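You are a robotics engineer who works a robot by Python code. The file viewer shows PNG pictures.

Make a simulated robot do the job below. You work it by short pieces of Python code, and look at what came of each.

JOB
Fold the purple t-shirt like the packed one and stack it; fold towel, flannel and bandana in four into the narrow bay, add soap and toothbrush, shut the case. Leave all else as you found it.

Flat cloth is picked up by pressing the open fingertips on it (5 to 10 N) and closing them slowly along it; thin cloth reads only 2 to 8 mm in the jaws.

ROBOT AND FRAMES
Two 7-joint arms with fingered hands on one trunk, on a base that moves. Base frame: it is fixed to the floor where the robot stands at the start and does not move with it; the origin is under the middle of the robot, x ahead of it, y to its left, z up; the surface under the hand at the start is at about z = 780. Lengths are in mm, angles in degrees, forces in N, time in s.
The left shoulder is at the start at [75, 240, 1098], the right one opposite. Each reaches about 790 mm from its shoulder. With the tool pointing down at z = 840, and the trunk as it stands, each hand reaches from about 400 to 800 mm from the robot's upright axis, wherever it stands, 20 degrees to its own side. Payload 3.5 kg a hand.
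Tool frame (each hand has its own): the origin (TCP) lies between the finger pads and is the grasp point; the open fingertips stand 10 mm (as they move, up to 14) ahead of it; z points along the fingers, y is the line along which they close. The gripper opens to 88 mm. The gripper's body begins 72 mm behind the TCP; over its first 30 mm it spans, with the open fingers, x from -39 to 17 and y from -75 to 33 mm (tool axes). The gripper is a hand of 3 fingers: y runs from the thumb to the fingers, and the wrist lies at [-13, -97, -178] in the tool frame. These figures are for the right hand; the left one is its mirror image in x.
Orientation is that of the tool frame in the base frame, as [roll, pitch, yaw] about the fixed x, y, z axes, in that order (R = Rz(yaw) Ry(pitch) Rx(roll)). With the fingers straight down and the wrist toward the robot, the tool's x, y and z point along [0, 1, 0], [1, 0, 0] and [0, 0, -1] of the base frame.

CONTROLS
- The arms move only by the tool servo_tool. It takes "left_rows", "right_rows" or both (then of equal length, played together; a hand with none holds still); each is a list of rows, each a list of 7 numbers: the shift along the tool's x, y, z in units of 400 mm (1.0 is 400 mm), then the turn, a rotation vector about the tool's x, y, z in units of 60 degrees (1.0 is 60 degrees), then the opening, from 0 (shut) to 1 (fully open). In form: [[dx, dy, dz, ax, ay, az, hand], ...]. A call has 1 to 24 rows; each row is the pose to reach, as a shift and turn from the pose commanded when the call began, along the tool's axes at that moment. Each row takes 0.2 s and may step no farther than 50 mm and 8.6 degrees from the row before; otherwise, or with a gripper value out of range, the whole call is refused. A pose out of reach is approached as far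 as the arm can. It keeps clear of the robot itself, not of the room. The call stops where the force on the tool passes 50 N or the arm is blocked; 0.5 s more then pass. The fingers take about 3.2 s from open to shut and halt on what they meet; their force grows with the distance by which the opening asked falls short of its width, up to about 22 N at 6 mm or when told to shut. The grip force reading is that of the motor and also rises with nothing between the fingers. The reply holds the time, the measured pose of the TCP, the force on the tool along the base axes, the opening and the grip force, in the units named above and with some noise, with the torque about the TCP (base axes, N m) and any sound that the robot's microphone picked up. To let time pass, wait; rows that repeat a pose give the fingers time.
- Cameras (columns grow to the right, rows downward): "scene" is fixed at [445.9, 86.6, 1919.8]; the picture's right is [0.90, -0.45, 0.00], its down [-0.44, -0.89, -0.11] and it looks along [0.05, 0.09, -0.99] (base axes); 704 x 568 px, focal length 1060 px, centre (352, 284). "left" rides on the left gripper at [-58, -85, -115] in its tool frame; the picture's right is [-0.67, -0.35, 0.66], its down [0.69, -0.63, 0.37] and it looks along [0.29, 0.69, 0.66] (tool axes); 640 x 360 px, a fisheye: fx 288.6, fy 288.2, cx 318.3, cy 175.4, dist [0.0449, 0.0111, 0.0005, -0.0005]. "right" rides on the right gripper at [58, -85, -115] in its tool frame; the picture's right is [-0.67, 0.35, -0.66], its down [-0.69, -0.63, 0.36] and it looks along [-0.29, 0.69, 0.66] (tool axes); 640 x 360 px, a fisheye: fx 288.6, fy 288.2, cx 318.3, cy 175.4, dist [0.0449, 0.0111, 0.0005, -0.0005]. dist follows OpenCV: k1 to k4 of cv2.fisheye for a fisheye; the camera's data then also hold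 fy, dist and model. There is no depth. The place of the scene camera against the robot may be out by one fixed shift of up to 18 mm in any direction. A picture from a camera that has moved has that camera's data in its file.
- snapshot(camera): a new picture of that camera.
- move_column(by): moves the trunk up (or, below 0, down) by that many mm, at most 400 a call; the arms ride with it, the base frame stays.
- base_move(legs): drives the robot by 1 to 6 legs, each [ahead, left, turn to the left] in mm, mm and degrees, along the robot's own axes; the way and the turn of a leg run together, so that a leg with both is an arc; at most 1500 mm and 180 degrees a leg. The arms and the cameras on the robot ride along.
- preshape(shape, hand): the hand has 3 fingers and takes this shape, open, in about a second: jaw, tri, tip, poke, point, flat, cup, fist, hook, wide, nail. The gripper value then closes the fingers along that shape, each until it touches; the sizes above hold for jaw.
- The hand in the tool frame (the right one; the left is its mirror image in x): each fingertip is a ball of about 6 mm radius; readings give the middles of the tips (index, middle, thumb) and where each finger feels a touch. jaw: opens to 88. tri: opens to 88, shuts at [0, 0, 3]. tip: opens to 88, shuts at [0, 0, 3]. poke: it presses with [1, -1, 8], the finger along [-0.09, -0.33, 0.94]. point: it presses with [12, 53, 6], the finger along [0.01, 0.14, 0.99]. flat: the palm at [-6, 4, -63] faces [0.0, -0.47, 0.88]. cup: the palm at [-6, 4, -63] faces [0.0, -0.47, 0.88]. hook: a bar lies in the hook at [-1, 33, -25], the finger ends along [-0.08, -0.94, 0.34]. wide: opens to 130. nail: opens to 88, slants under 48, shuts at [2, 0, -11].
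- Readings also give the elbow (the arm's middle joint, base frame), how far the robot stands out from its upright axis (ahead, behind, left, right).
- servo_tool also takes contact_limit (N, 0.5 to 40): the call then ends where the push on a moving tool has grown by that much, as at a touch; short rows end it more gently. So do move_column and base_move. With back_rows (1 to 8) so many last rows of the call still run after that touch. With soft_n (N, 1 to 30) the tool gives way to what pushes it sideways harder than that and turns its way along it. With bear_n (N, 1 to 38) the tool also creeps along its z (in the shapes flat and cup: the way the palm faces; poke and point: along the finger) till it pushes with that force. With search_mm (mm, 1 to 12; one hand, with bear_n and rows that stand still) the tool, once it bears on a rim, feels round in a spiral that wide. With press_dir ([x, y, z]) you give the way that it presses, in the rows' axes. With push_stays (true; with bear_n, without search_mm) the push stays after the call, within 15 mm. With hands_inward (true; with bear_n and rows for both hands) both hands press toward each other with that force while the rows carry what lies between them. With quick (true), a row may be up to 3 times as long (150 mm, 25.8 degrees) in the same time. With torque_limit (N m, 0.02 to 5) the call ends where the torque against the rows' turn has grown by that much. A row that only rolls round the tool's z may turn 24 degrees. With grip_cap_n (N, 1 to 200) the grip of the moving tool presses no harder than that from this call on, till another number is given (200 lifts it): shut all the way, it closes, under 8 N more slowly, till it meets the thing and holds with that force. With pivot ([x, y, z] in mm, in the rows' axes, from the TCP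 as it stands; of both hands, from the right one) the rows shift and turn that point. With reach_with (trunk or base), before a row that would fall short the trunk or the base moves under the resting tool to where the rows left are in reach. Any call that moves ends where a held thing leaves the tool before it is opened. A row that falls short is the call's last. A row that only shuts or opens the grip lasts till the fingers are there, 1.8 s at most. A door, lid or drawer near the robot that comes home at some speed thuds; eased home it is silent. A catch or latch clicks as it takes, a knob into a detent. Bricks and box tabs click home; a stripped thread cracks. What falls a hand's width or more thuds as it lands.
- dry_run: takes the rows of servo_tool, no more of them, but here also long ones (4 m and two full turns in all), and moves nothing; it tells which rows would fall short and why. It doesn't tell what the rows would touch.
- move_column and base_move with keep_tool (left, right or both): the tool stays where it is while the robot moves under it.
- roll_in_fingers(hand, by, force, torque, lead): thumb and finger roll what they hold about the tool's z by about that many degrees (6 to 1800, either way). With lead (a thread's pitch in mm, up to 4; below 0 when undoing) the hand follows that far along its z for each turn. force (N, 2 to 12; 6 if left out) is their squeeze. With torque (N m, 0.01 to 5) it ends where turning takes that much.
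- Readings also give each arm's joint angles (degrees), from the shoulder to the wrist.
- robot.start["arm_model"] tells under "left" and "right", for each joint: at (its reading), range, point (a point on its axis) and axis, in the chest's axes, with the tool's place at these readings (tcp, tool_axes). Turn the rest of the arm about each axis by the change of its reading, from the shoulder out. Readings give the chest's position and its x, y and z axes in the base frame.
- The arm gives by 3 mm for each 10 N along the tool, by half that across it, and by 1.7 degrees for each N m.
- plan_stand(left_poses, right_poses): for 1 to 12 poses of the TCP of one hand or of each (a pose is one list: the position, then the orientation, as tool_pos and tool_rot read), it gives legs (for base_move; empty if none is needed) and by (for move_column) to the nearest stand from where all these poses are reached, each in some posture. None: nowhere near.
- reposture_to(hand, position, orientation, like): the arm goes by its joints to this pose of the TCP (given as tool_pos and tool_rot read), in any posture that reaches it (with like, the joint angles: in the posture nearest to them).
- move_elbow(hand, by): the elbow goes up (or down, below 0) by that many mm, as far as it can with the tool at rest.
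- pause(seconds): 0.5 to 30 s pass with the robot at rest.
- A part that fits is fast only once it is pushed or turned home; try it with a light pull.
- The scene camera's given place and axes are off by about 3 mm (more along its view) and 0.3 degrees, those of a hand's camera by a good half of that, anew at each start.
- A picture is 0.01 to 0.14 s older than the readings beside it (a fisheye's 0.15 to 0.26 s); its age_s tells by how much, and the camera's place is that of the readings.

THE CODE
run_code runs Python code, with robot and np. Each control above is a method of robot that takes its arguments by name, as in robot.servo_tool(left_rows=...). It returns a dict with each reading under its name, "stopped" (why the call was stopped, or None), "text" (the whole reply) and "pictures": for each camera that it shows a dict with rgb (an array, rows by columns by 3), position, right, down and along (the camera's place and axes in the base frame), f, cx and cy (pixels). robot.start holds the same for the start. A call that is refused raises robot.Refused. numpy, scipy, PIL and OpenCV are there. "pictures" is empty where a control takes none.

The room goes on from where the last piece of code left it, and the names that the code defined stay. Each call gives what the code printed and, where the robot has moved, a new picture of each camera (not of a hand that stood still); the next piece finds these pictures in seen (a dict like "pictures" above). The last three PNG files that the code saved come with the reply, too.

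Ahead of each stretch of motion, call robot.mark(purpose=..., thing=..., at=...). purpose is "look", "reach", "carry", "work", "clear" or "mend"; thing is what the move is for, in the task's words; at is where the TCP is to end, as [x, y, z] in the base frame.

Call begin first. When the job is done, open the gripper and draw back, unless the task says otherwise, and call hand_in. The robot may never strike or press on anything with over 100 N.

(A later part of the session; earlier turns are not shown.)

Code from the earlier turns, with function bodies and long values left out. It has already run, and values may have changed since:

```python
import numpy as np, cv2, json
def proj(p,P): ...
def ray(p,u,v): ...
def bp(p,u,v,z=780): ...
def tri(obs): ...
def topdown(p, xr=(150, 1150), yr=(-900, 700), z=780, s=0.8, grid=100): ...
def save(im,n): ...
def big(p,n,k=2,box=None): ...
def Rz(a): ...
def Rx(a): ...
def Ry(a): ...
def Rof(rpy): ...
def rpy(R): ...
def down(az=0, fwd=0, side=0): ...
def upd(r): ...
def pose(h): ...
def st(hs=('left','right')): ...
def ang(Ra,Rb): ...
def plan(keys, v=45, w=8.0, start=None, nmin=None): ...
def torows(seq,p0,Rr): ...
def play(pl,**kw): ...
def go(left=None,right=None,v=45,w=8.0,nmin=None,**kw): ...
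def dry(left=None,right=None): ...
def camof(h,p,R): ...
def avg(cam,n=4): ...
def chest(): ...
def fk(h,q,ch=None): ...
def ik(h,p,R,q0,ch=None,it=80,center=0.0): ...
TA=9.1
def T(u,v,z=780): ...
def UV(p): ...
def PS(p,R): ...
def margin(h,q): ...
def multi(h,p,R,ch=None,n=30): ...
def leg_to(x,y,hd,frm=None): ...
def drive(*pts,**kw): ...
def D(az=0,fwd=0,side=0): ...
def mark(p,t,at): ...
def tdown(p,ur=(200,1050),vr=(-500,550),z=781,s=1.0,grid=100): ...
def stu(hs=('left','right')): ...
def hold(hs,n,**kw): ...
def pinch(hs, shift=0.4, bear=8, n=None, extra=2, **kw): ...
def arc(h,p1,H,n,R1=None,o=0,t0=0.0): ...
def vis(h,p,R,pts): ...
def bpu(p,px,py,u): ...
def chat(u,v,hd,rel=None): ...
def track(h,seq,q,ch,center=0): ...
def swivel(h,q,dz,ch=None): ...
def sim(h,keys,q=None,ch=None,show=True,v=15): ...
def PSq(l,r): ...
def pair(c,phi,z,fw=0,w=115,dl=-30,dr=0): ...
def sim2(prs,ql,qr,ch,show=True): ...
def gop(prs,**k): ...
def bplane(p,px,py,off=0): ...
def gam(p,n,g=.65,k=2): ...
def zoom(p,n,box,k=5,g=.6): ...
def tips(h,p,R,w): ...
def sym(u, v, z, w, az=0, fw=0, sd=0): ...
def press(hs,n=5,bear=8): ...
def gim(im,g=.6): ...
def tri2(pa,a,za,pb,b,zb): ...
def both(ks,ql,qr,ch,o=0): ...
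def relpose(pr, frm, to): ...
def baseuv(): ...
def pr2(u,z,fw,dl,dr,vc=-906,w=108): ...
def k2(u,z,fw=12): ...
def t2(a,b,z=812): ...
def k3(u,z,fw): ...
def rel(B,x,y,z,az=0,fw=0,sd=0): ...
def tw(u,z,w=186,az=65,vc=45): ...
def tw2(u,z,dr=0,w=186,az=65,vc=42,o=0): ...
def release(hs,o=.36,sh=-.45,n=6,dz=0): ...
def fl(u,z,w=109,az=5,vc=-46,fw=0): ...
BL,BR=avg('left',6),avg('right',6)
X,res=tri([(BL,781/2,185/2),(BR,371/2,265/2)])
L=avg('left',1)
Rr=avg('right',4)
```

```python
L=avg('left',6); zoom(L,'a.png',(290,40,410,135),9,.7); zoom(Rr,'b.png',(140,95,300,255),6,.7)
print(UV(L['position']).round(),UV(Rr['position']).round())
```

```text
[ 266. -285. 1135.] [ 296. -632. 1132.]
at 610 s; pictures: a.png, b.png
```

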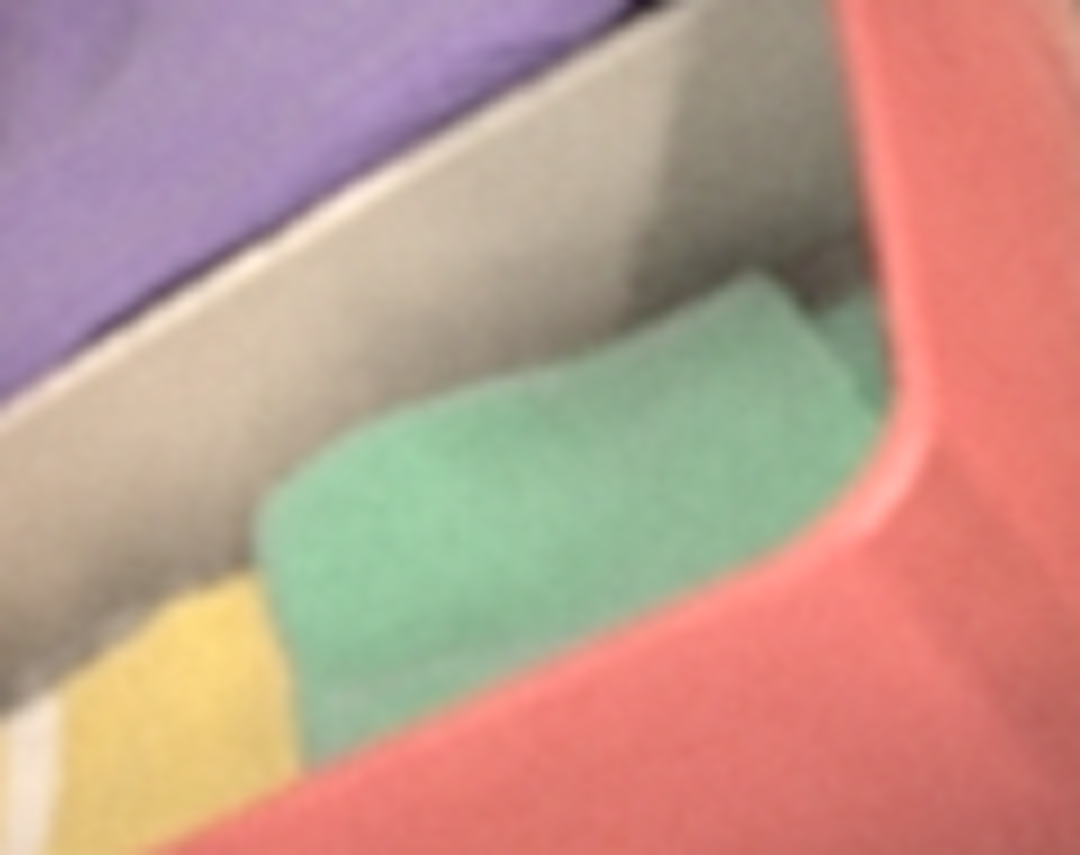

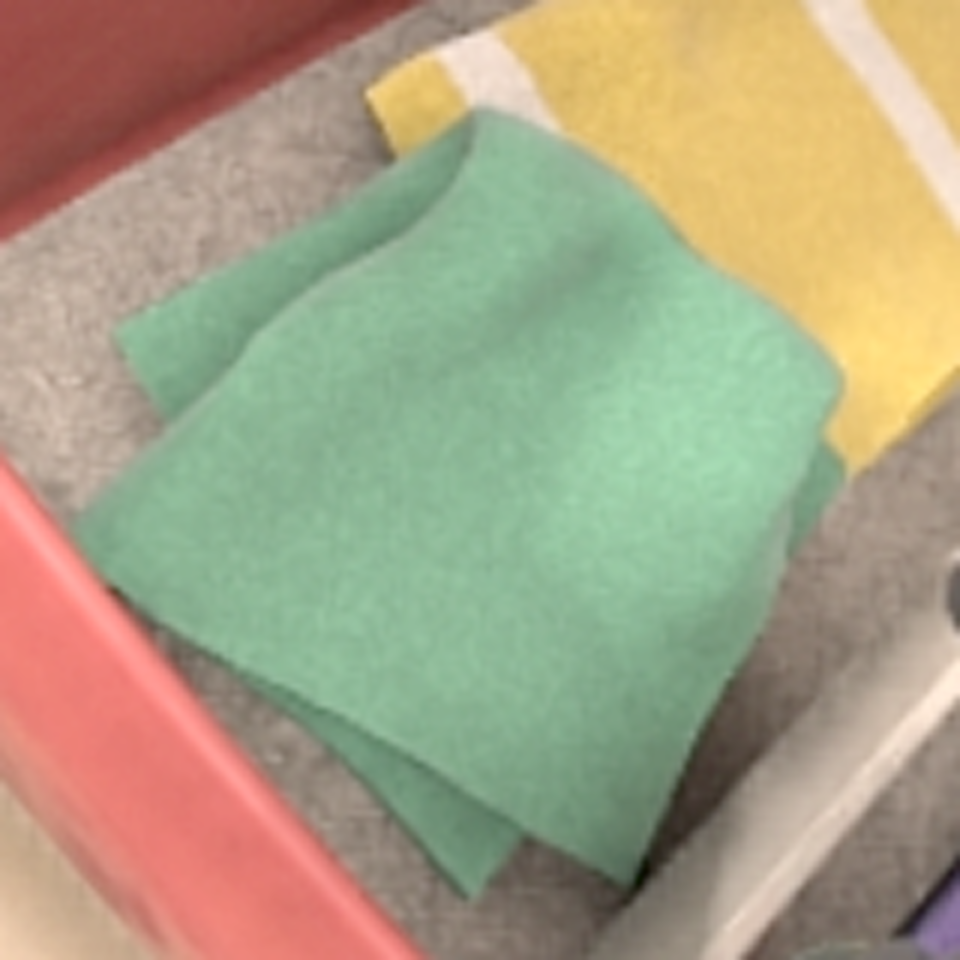

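```python
def zz(b,k,x,y): return (b[0]+x/k,b[1]+y/k)
for n,a,b in [('outer free',(755,270),(630,888)),('crease free',(258,520),(843,380)),('inner free',(868,292),(474,897))]:
    X,res=tri([(L,*zz((290,40),9,*a)),(Rr,*zz((140,95),6,*b))]); print(n,UV(X).round(),res)
for n,b,z in [('low fold corner',(113,328),793),('up fold corner',(70,525),800),('crease fold side',(478,110),815),('mid',(400,450),825)]:
    print(n,UV(bp(Rr,*zz((140,95),6,*b),z)).round())
```

```text
outer free [ 443. -714.  788.] [0.3 0.3]
crease free [ 541. -660.  835.] [0.8 0.8]
inner free [ 417. -691.  787.] [1.4 1.4]
low fold corner [ 432. -555.  793.]
up fold corner [ 398. -583.  800.]
crease fold side [ 522. -562.  815.]
mid [ 451. -613.  825.]
at 610 s; pictures: none, as the robot has not moved
```

```python
def Tl(fw): return Rz(TA)@Ry(-fw)@Rz(-TA)
RA=Tl(-20)@D(88)
qr=sim('right',[(T(430,-620,930),RA,.36),(T(414,-609,850),RA,.36),(T(414,-609,803),RA,.36),(T(440,-584,830),Tl(-20)@D(80),0)])
for z in (850,800):
    p=T(414,-609,z); print('cam',UV(p+RA@np.array([58,-85,-115])).round(),'body',UV(p+RA@np.array([17,-75,-72])).round())
```

```text
right [ 430. -620.  930.] q [  84.   56.  -64.   65.  161. -106.  -21.] err 0 elb [ 231. -821. 1094.] minz 1094 wr [ 500. -717. 1094.]
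  right [ 414. -609.  850.] q [ 75.  53. -64.  68. 152. -96. -28.] err 0 elb [ 224. -823. 1051.] minz 1051 wr [ 483. -706. 1014.]
  right [ 414. -609.  803.] q [ 72.  50. -64.  64. 149. -94. -34.] err 0 elb [ 224. -813. 1026.] minz 1026 wr [ 483. -706.  967.]
  right [ 440. -584.  830.] q [ 77.  48. -66.  62. 146. -90. -25.] err 0 elb [ 238. -797. 1044.] minz 1031 wr [ 497. -682.  999.]
cam [ 396. -692.  979.] body [ 420. -683.  924.]
cam [ 396. -692.  929.] body [ 420. -683.  874.]
at 610 s; pictures: none, as the robot has not moved
```

```python
RA=Tl(-19)@D(97)
qr=sim('right',[(T(425,-630,940),Tl(-12)@D(70),.36),(T(419,-610,860),RA,.36),(T(416,-608,805),RA,.36)])
mark('mend','flannel',T(416,-608,803))
go(right=[(T(425,-630,940),Tl(-12)@D(70),.36),(T(419,-610,860),RA,.36)],v=25); stu(['right'])
Rr=avg('right',3); gam(Rr,'b.png',.7); save(gim(tdown(Rr,(360,600),(-730,-500),800,3.6,20),.7),'c.png')
```

```text
right [ 425. -630.  940.] q [ 87.  69. -72.  86. 146. -78. -16.] err 0 elb [ 192. -869. 1132.] minz 1132 wr [ 441. -725. 1118.]
  right [ 419. -610.  860.] q [  80.   51.  -69.   62.  161. -102.  -37.] err 0 elb [ 236. -808. 1064.] minz 1064 wr [ 500. -705. 1020.]
  right [ 416. -608.  805.] q [ 75.  47. -70.  58. 157. -99. -43.] err 0 elb [ 235. -798. 1035.] minz 1035 wr [ 497. -703.  965.]
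t 613.5 stopped None
  right uvz [ 420.  -609.4  858.8] az 96.7 z [-0.33 -0.05 -0.94] F [0.0, -1.5, 1.2] w 33.0 g 0.0 q [  78   52  -66   63  160 -104  -35] elb [ 233. -810. 1058.]
at 614 s; pictures: scene, right, b.png, c.png
```

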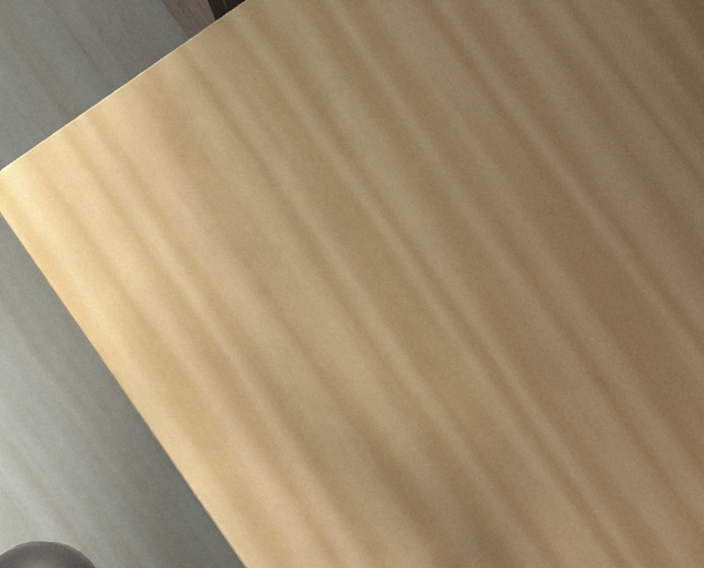

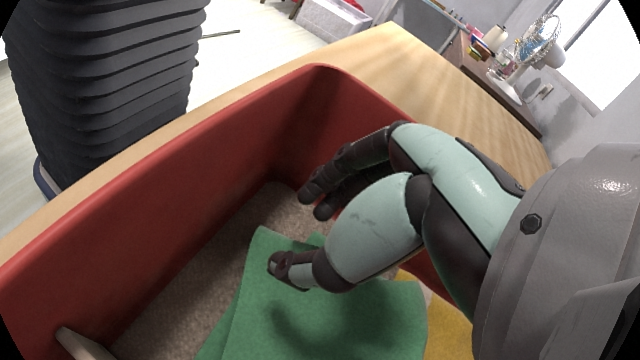

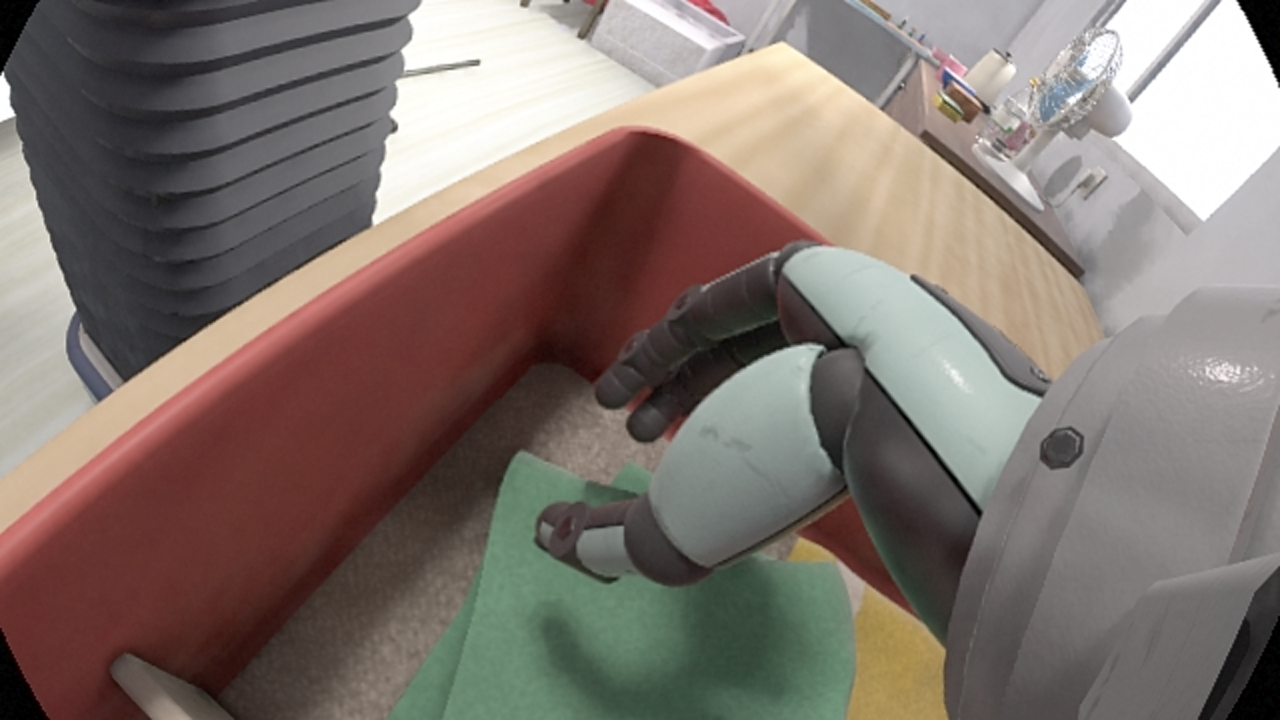

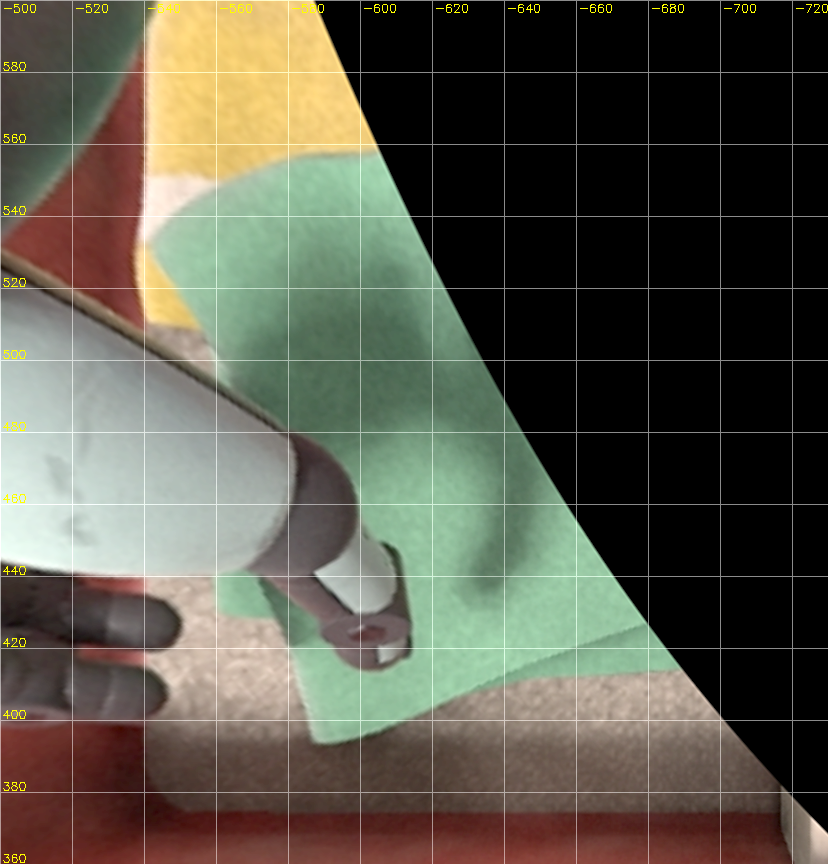

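```python
go(right=[(T(417,-612,803),RA,.36)],v=16)
press(['right'],6,7); stu(['right'])
pinch(['right'],0.25,bear=7); stu(['right'])
p0=UV(pose('right')[0])
RB=Tl(-19)@D(86)
mark('mend','flannel',T(p0[0]+30,p0[1]+27,818))
go(right=[(T(p0[0]+6,p0[1]+5,828),RA,0),(T(p0[0]+31,p0[1]+28,832),RB,0),(T(p0[0]+31,p0[1]+28,818),RB,0)],v=10); stu(['right'])
Rr=avg('right',3); gam(Rr,'b.png',.7); save(gim(tdown(Rr,(360,600),(-730,-500),800,3.6,20),.7),'c.png')
```

```text
t 616.4 stopped None
  right uvz [ 416.2 -611.8  803.4] az 96.8 z [-0.32 -0.05 -0.95] F [2.0, -1.2, 6.1] w 30.3 g 0.1 q [  70   46  -57   59  150 -105  -37] elb [ 226. -800. 1014.]
t 618.4 stopped None
  right uvz [ 414.7 -604.8  803.3] az 96.8 z [-0.32 -0.05 -0.95] F [0.9, -3.0, 7.3] w 10.5 g 22.4 q [  70   46  -57   60  149 -104  -37] elb [ 227. -798. 1013.]
t 620.5 stopped None
  right uvz [ 445.9 -576.5  816.5] az 86.4 z [-0.32 -0.05 -0.94] F [0.7, 0.3, 2.5] w 7.8 g 22.0 q [ 74  42 -58  57 144 -98 -28] elb [ 240. -777. 1023.]
at 621 s; pictures: scene, right, b.png, c.png
```

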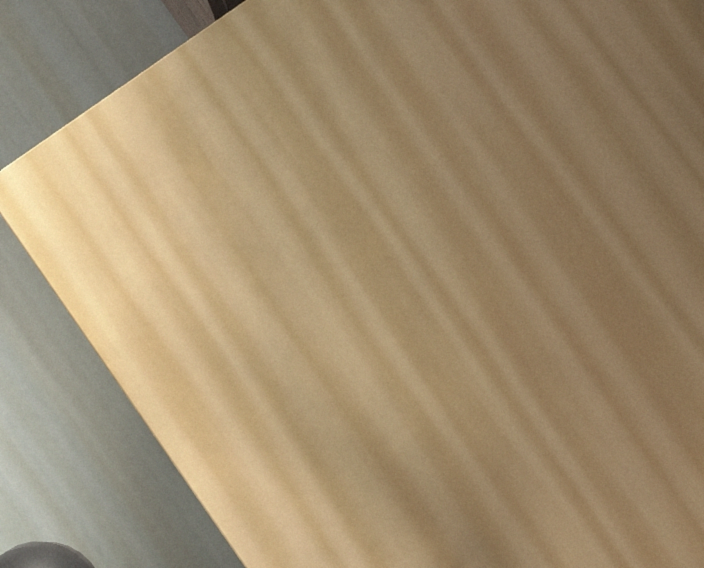

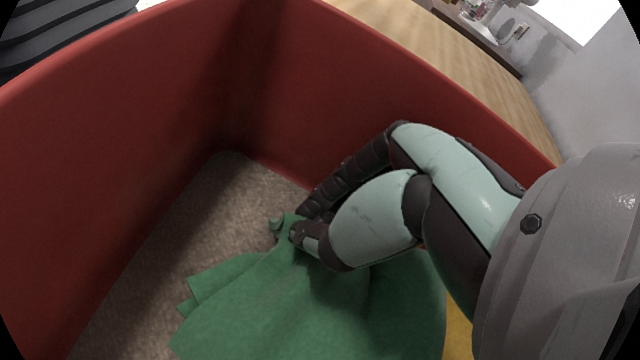

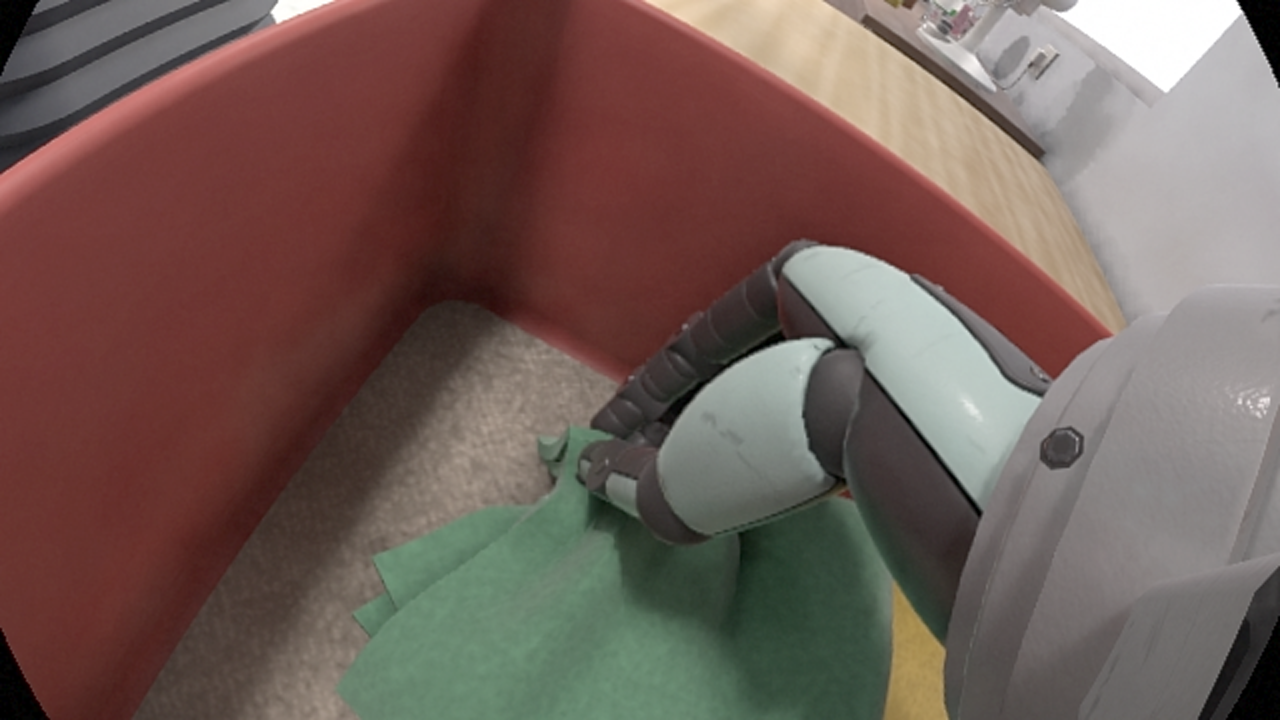

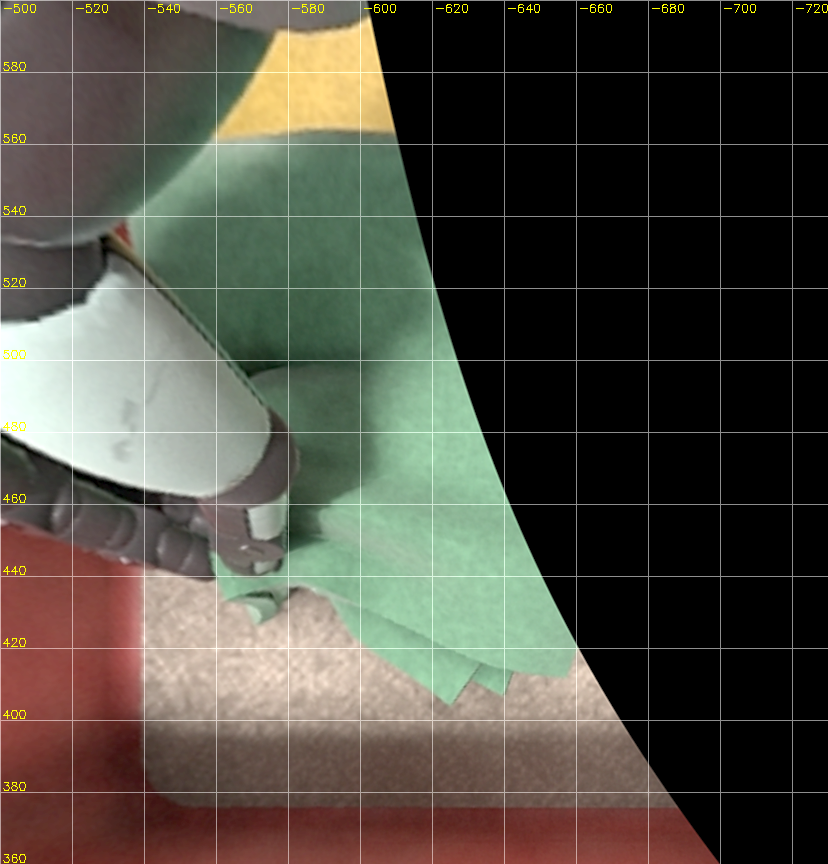

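```python
mark('clear','flannel',T(400,-670,1000))
release(['right'],.42,-.42,7,dz=-3)
p,R_=pose('right')
go(right=[(p+T(10,-4,45),R_,.42),(T(440,-630,940),Tl(-8)@D(55),.42),(T(390,-670,1010),D(15,-5),.42)],v=[15,25,30]); stu(['right'])
Rr=avg('right',4); gam(Rr,'b.png',.7); save(gim(tdown(Rr,(360,640),(-730,-500),805,3.6,20),.7),'c.png')
```

```text
STOPPED: stopped in row 4 (right hand): the held thing left the tool; the commanded pose is now the measured one
t 623.4 stopped stopped in row 4 (right hand): the held thing left the tool; the commanded pose is now the measured one
  right uvz [ 452.2 -595.2  846.9] az 86.4 z [-0.32 -0.05 -0.95] F [0.6, -0.6, 0.0] w 35.4 g 0.1 q [  76   45  -57   56  147 -102  -26] elb [ 241. -786. 1039.]
at 624 s; pictures: scene, right, b.png, c.png
```

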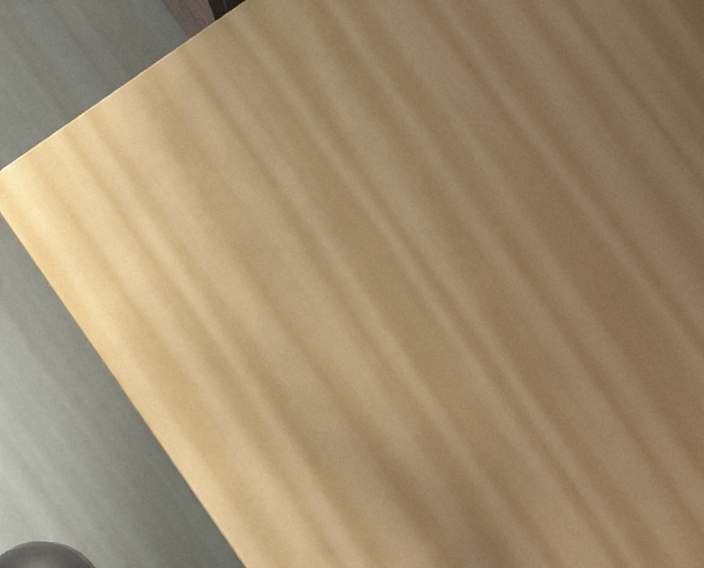

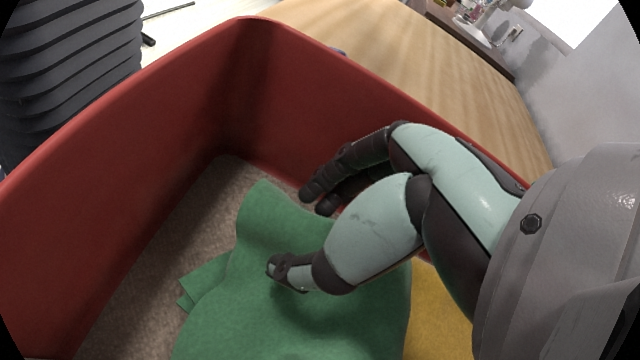

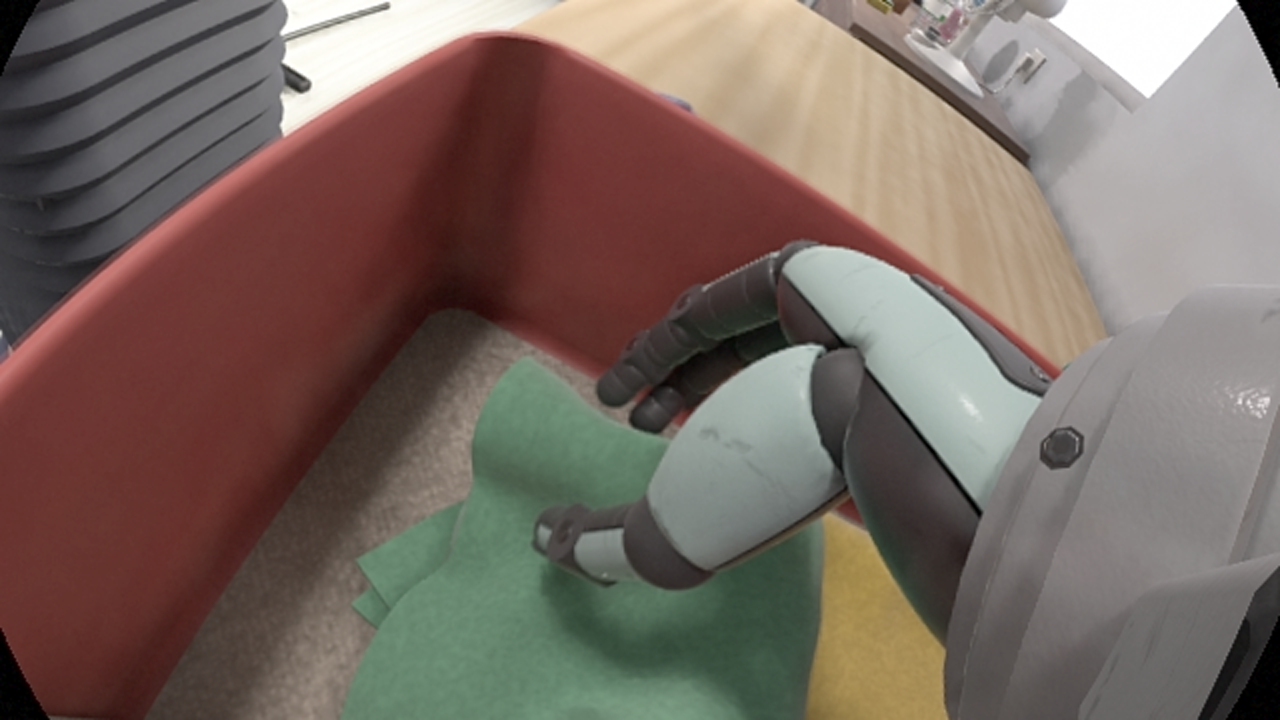

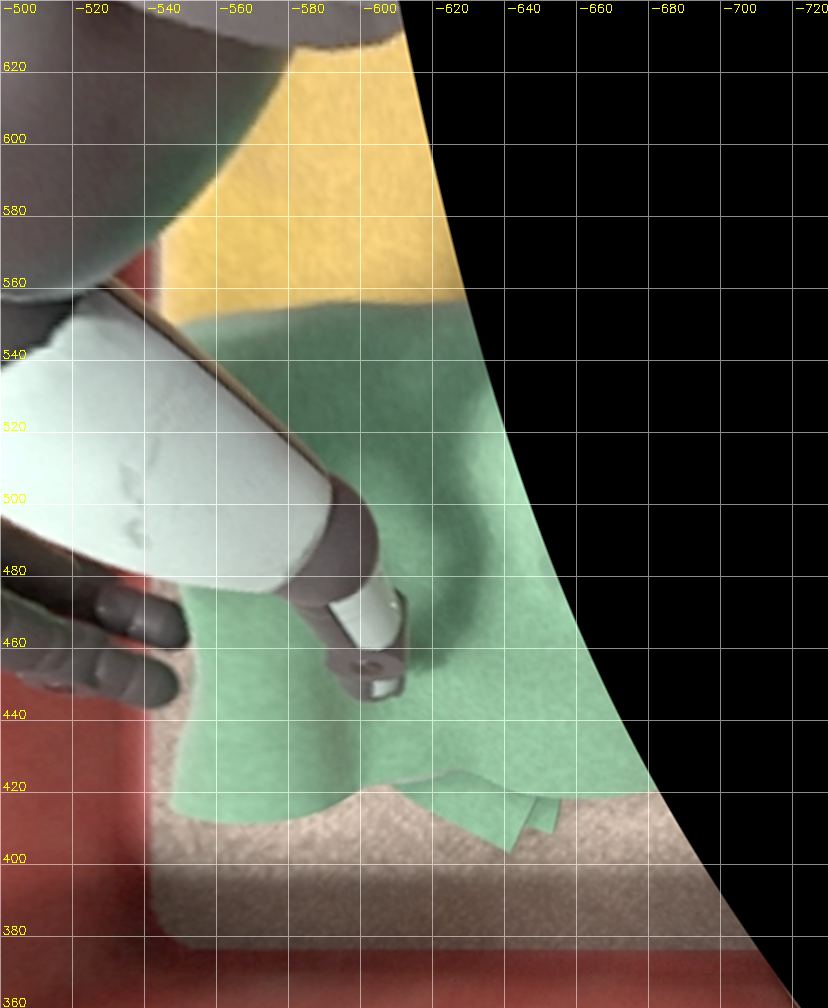

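```python
go(right=[(T(440,-630,945),Tl(-8)@D(55),.42),(T(400,-665,1010),D(12,-5),.42)],v=[25,30]); stu(['right'])
Rr=avg('right',5); gam(Rr,'b.png',.7); save(gim(tdown(Rr,(360,640),(-730,-500),805,3.6,20),.7),'c.png')
L=avg('left',6); zoom(L,'a.png',(290,40,410,135),9,.7)
```

```text
t 626.5 stopped None
  right uvz [ 399.9 -665.6 1010.3] az 12.0 z [-0.08 -0.03 -1.  ] F [0.7, 0.1, 1.5] w 36.0 g 0.1 q [ 89  85 -62 117 106 -84  70] elb [ 130. -909. 1172.]
at 626 s; pictures: scene, right, b.png, c.png, a.png
```

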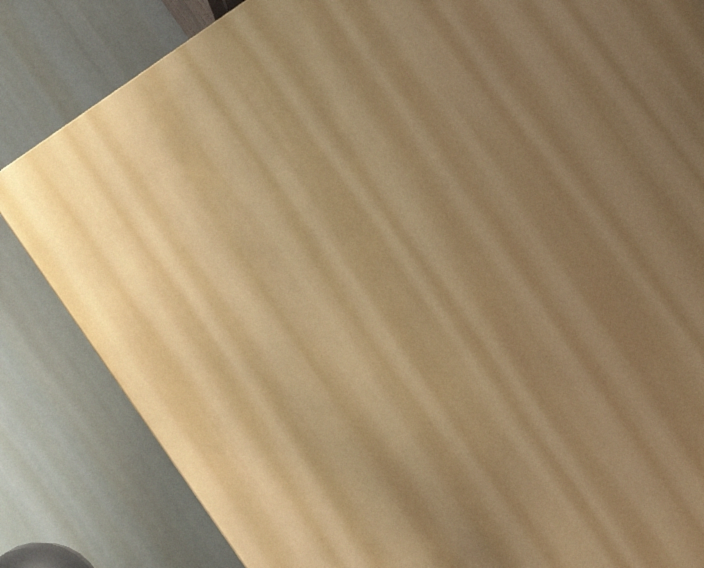

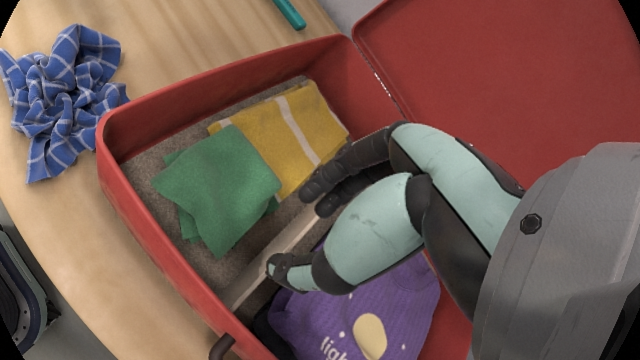

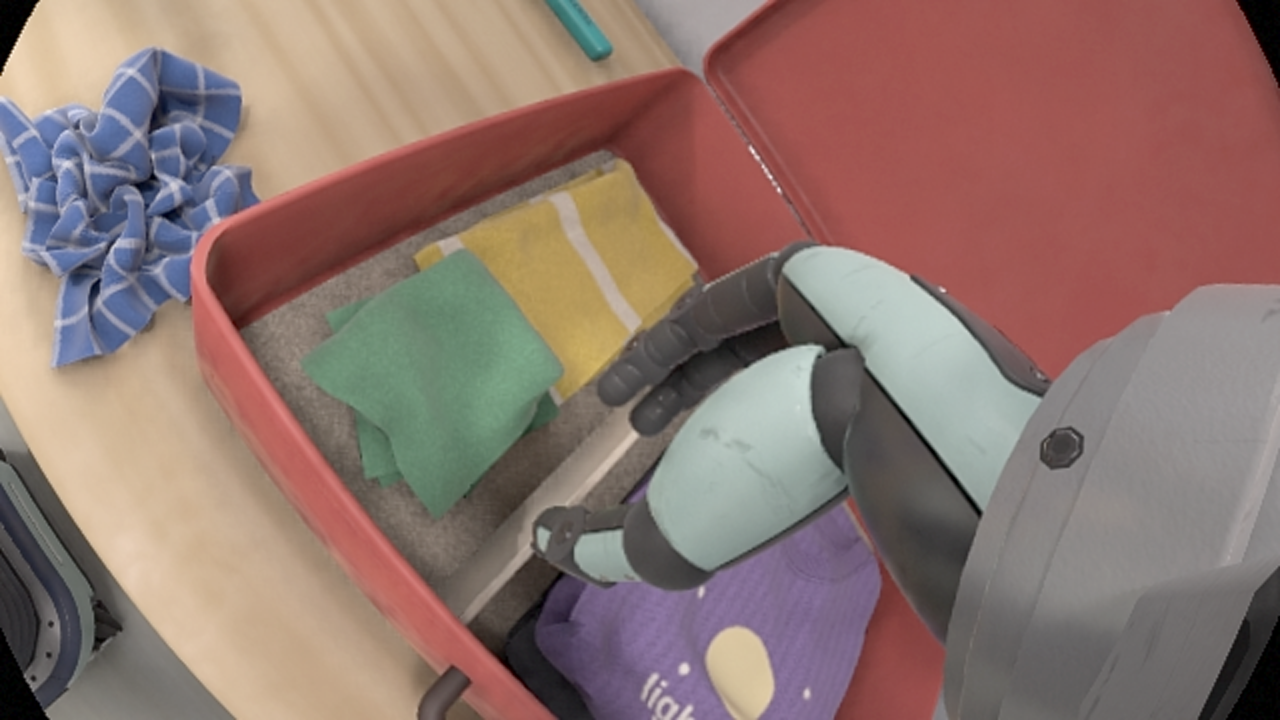

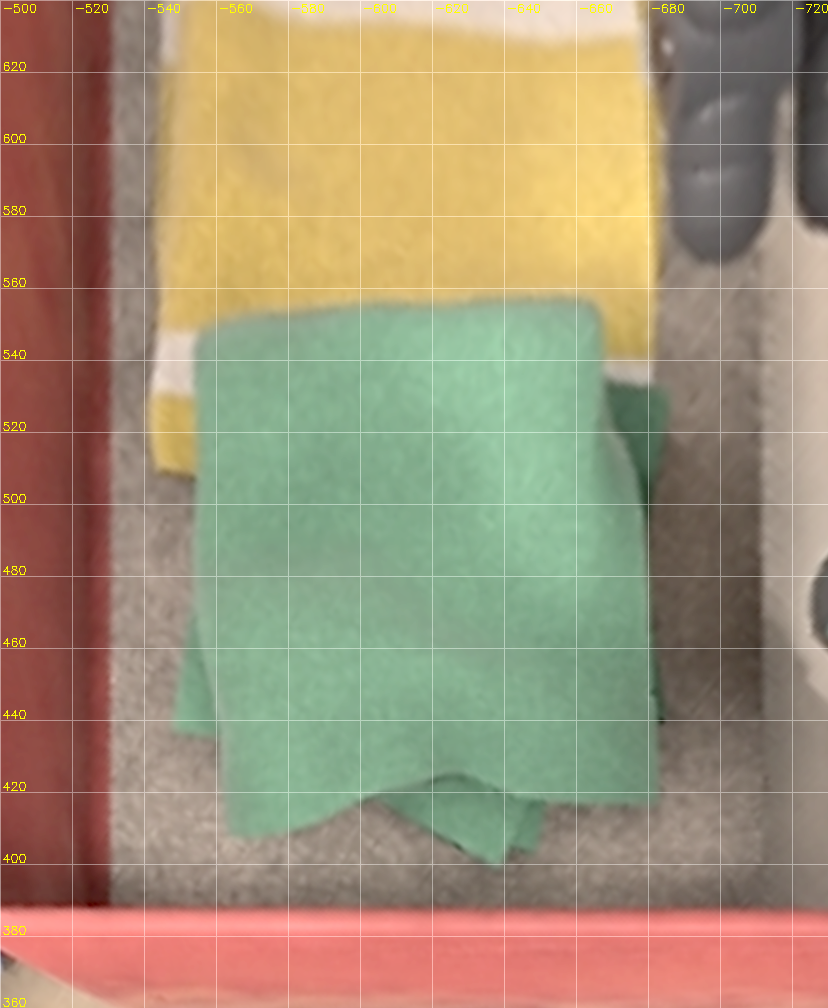

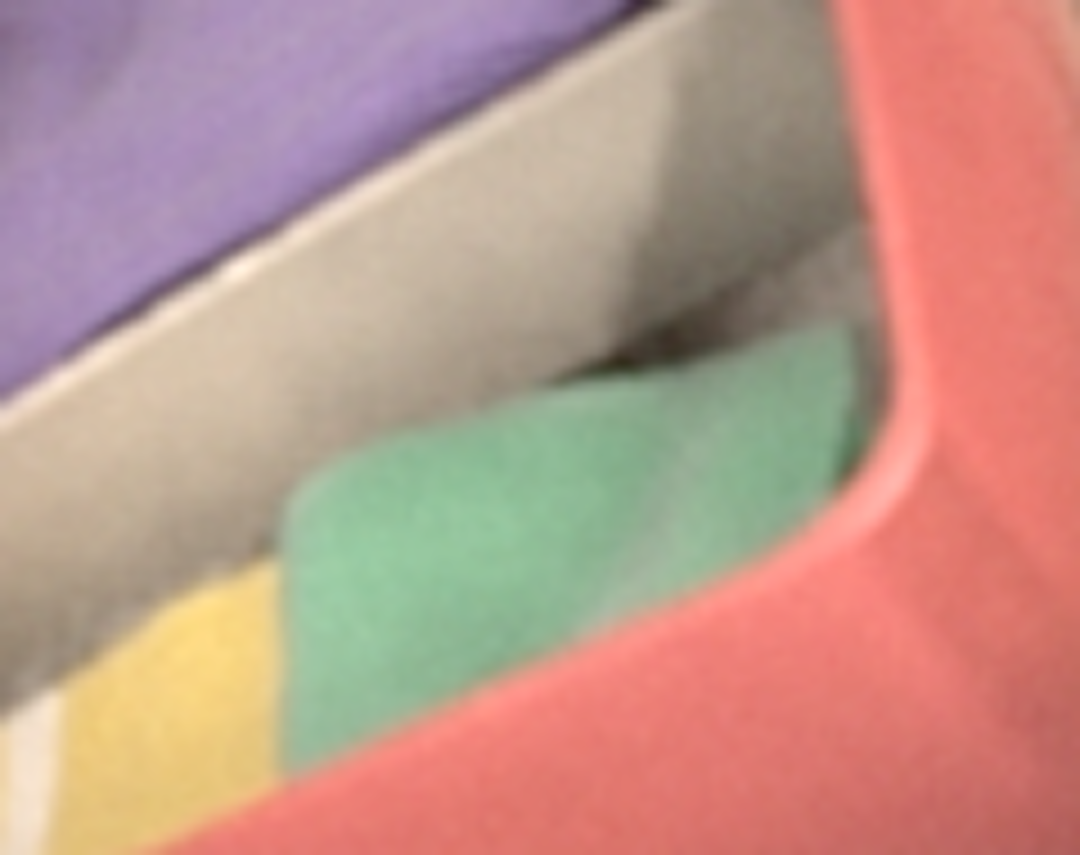

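```python
save(np.hstack([gim(tdown(p,(270,500),(-520,-290),784,3.3,20),.8) for p in (BL,BR)]),'a.png')
zoom(BL,'b.png',(360,130,505,290),7,.8); zoom(BR,'c.png',(45,35,200,190),7,.8)
```

```text
at 626 s; pictures: a.png, b.png, c.png
```

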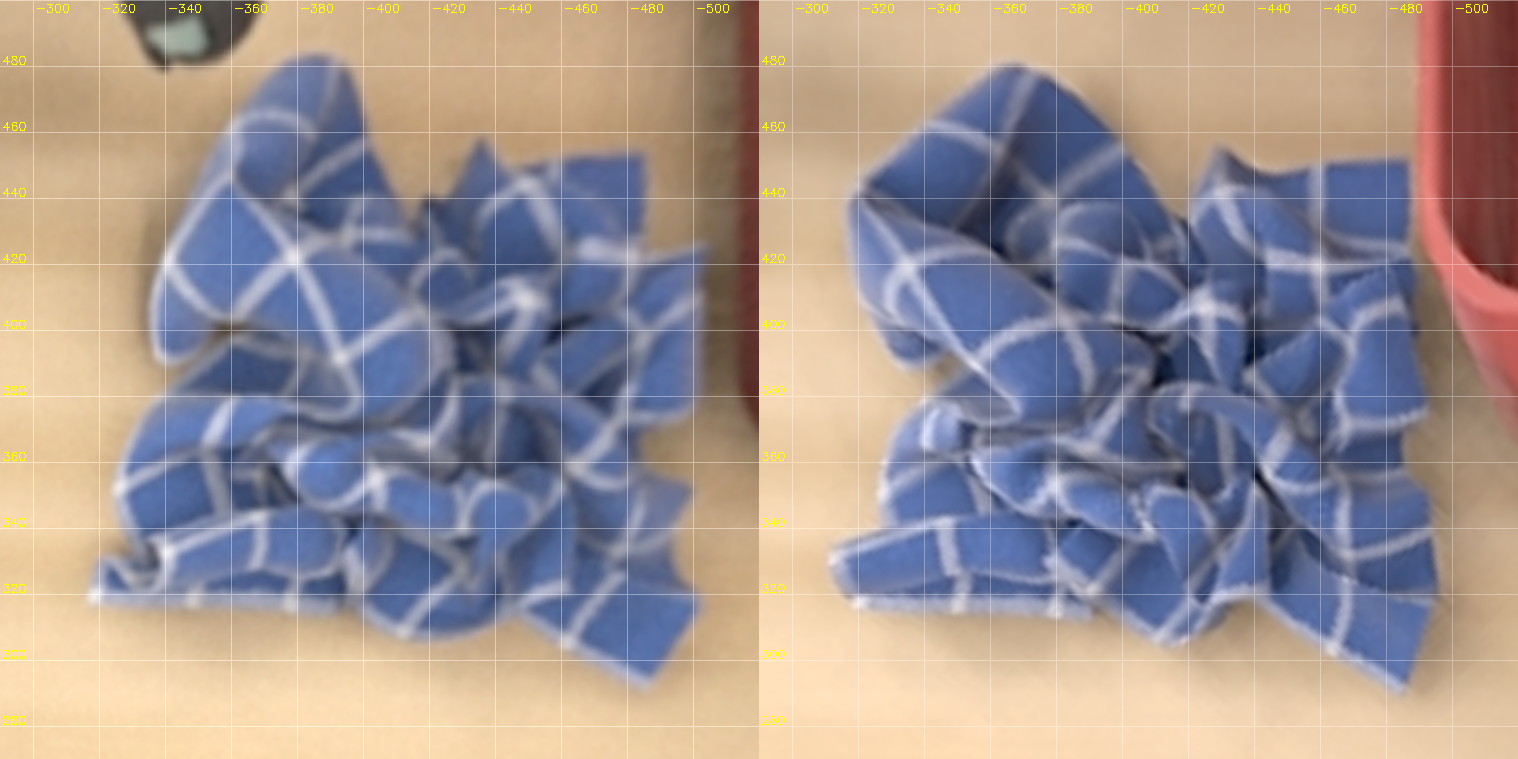

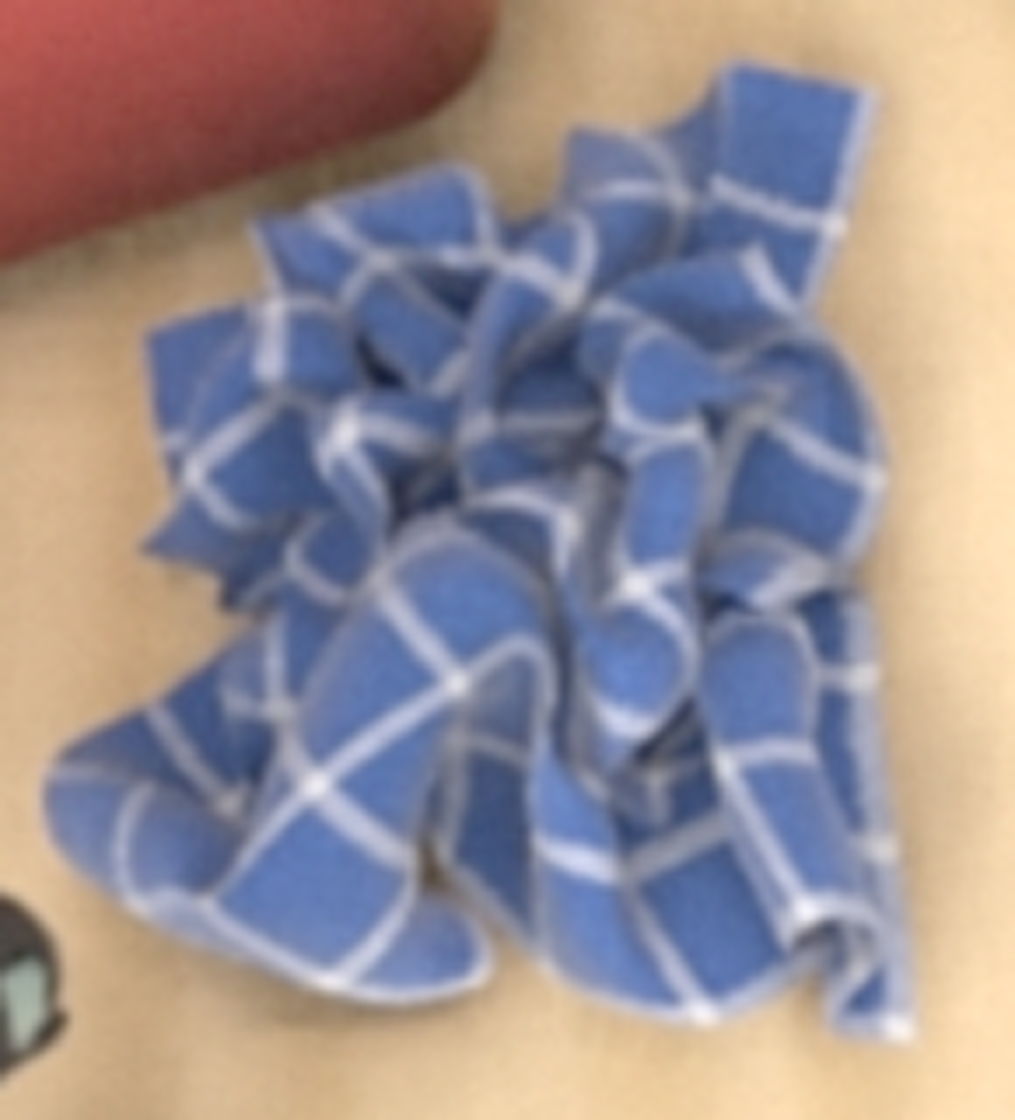

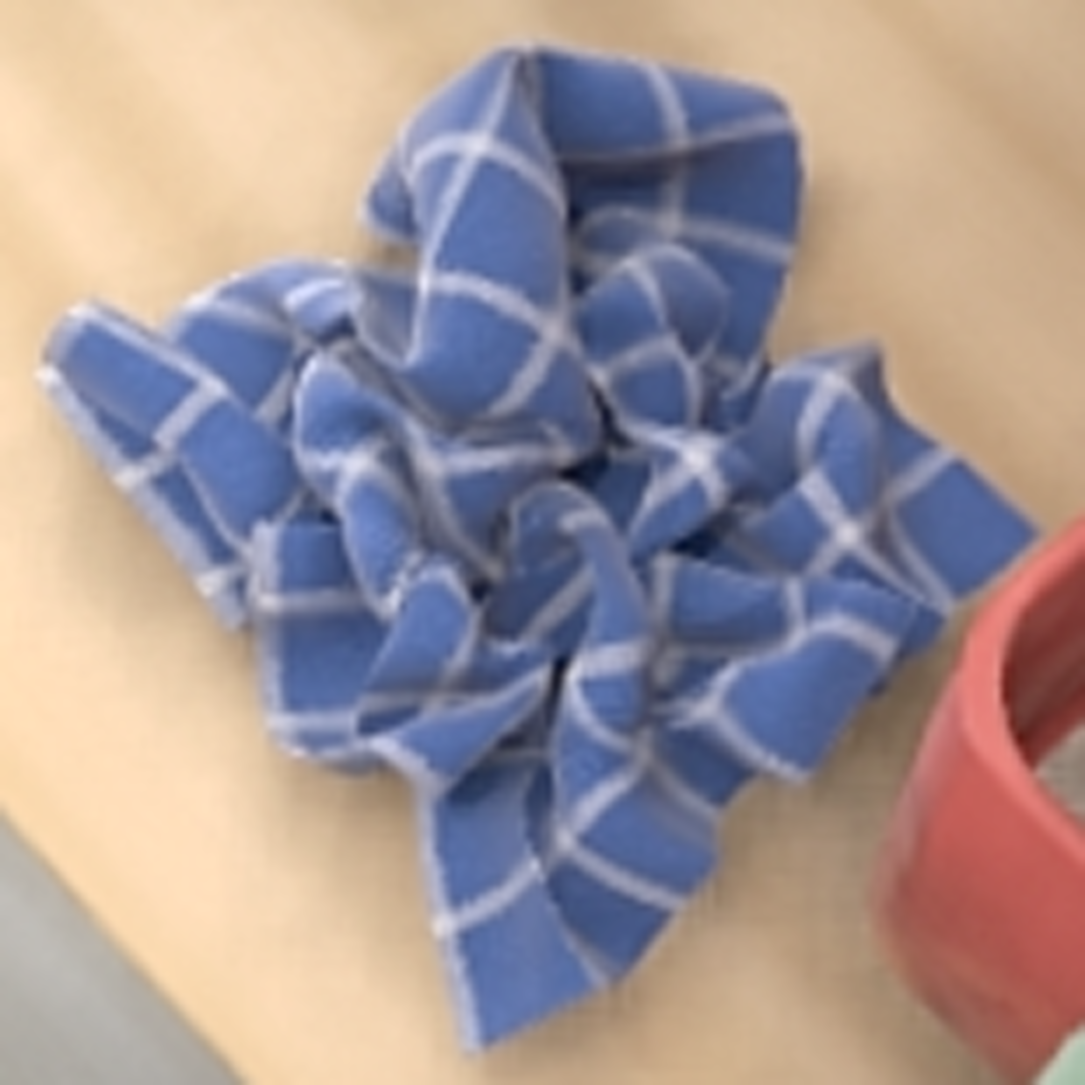

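```python
ql=sim('left',[(T(335,-331,850),D(-15),.27),(T(332,-331,791),D(-15),.27),(T(370,-260,1000),D(-15,-5),0),(T(360,-250,1180),D(-15,-5),0)])
qr=sim('right',[(T(330,-520,960),D(20),.27),(T(318,-476,850),D(22),.27),(T(318,-476,791),D(22),.27),(T(350,-500,1000),D(15,-5),0),(T(360,-550,1180),D(15,-5),0)])
```

```text
left [ 335. -331.  850.] q [ 84.  58. -83. 130.  65. -86. 111.] err 0 elb [ 223.  -14. 1092.] minz 1092 wr [ 245. -294. 1028.]
  left [ 332. -331.  791.] q [ 77.  54. -86. 126.  54. -83. 112.] err 0 elb [ 220.  -19. 1050.] minz 1050 wr [ 241. -294.  969.]
  left [ 370. -260. 1000.] q [102.  76. -75. 124. 102. -82.  84.] err 0 elb [ 169.   31. 1192.] minz 1062 wr [ 295. -227. 1186.]
  left [ 360. -250. 1180.] q [ 124.   77.  -71.  107.  133. -103.   78.] err 0 elb [ 146.   14. 1264.] minz 1199 wr [ 285. -217. 1366.]
  right [ 330. -520.  960.] q [ 92.  66. -68. 134.  88. -90. 101.] err 0 elb [ 208. -850. 1144.] minz 1144 wr [ 243. -565. 1138.]
  right [ 318. -476.  850.] q [ 80.  52. -77. 130.  66. -91. 107.] err 0 elb [ 234. -810. 1060.] minz 1060 wr [ 233. -524. 1028.]
  right [ 318. -476.  791.] q [ 73.  48. -81. 125.  54. -87. 105.] err 0 elb [ 225. -807. 1020.] minz 1020 wr [ 233. -524.  969.]
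  right [ 350. -500. 1000.] q [101.  60. -68. 123. 103. -97. 103.] err 0 elb [ 228. -816. 1173.] minz 1030 wr [ 275. -533. 1186.]
  right [ 360. -550. 1180.] q [ 119.   68.  -62.  106.  133. -111.   89.] err 0 elb [ 184. -829. 1255.] minz 1180 wr [ 285. -584. 1366.]
at 626 s; pictures: none, as the robot has not moved
```

```python
import inspect
stu()
print(baseuv())
L=avg('left',3); Rr=avg('right',3)
gam(L,'L.png',0.8); gam(Rr,'R.png',0.8)
```

```text
t 626.5 stopped None
  left uvz [ 358.8 -329.6 1020.3] az -59.9 z [-0. -0. -1.] F [-0.2, -0.8, 0.9] w 37.1 g 0.0 q [ 97  70 -66 117 116 -68  30] elb [ 190.   17. 1173.]
  right uvz [ 399.9 -665.6 1010.3] az 12.0 z [-0.08 -0.03 -1.  ] F [0.7, 0.1, 1.5] w 36.0 g 0.1 q [ 89  85 -62 117 106 -84  70] elb [ 130. -909. 1172.]
(np.float64(-115.7), np.float64(-421.2), 0.3000000000000007)
at 626 s; pictures: L.png, R.png
```

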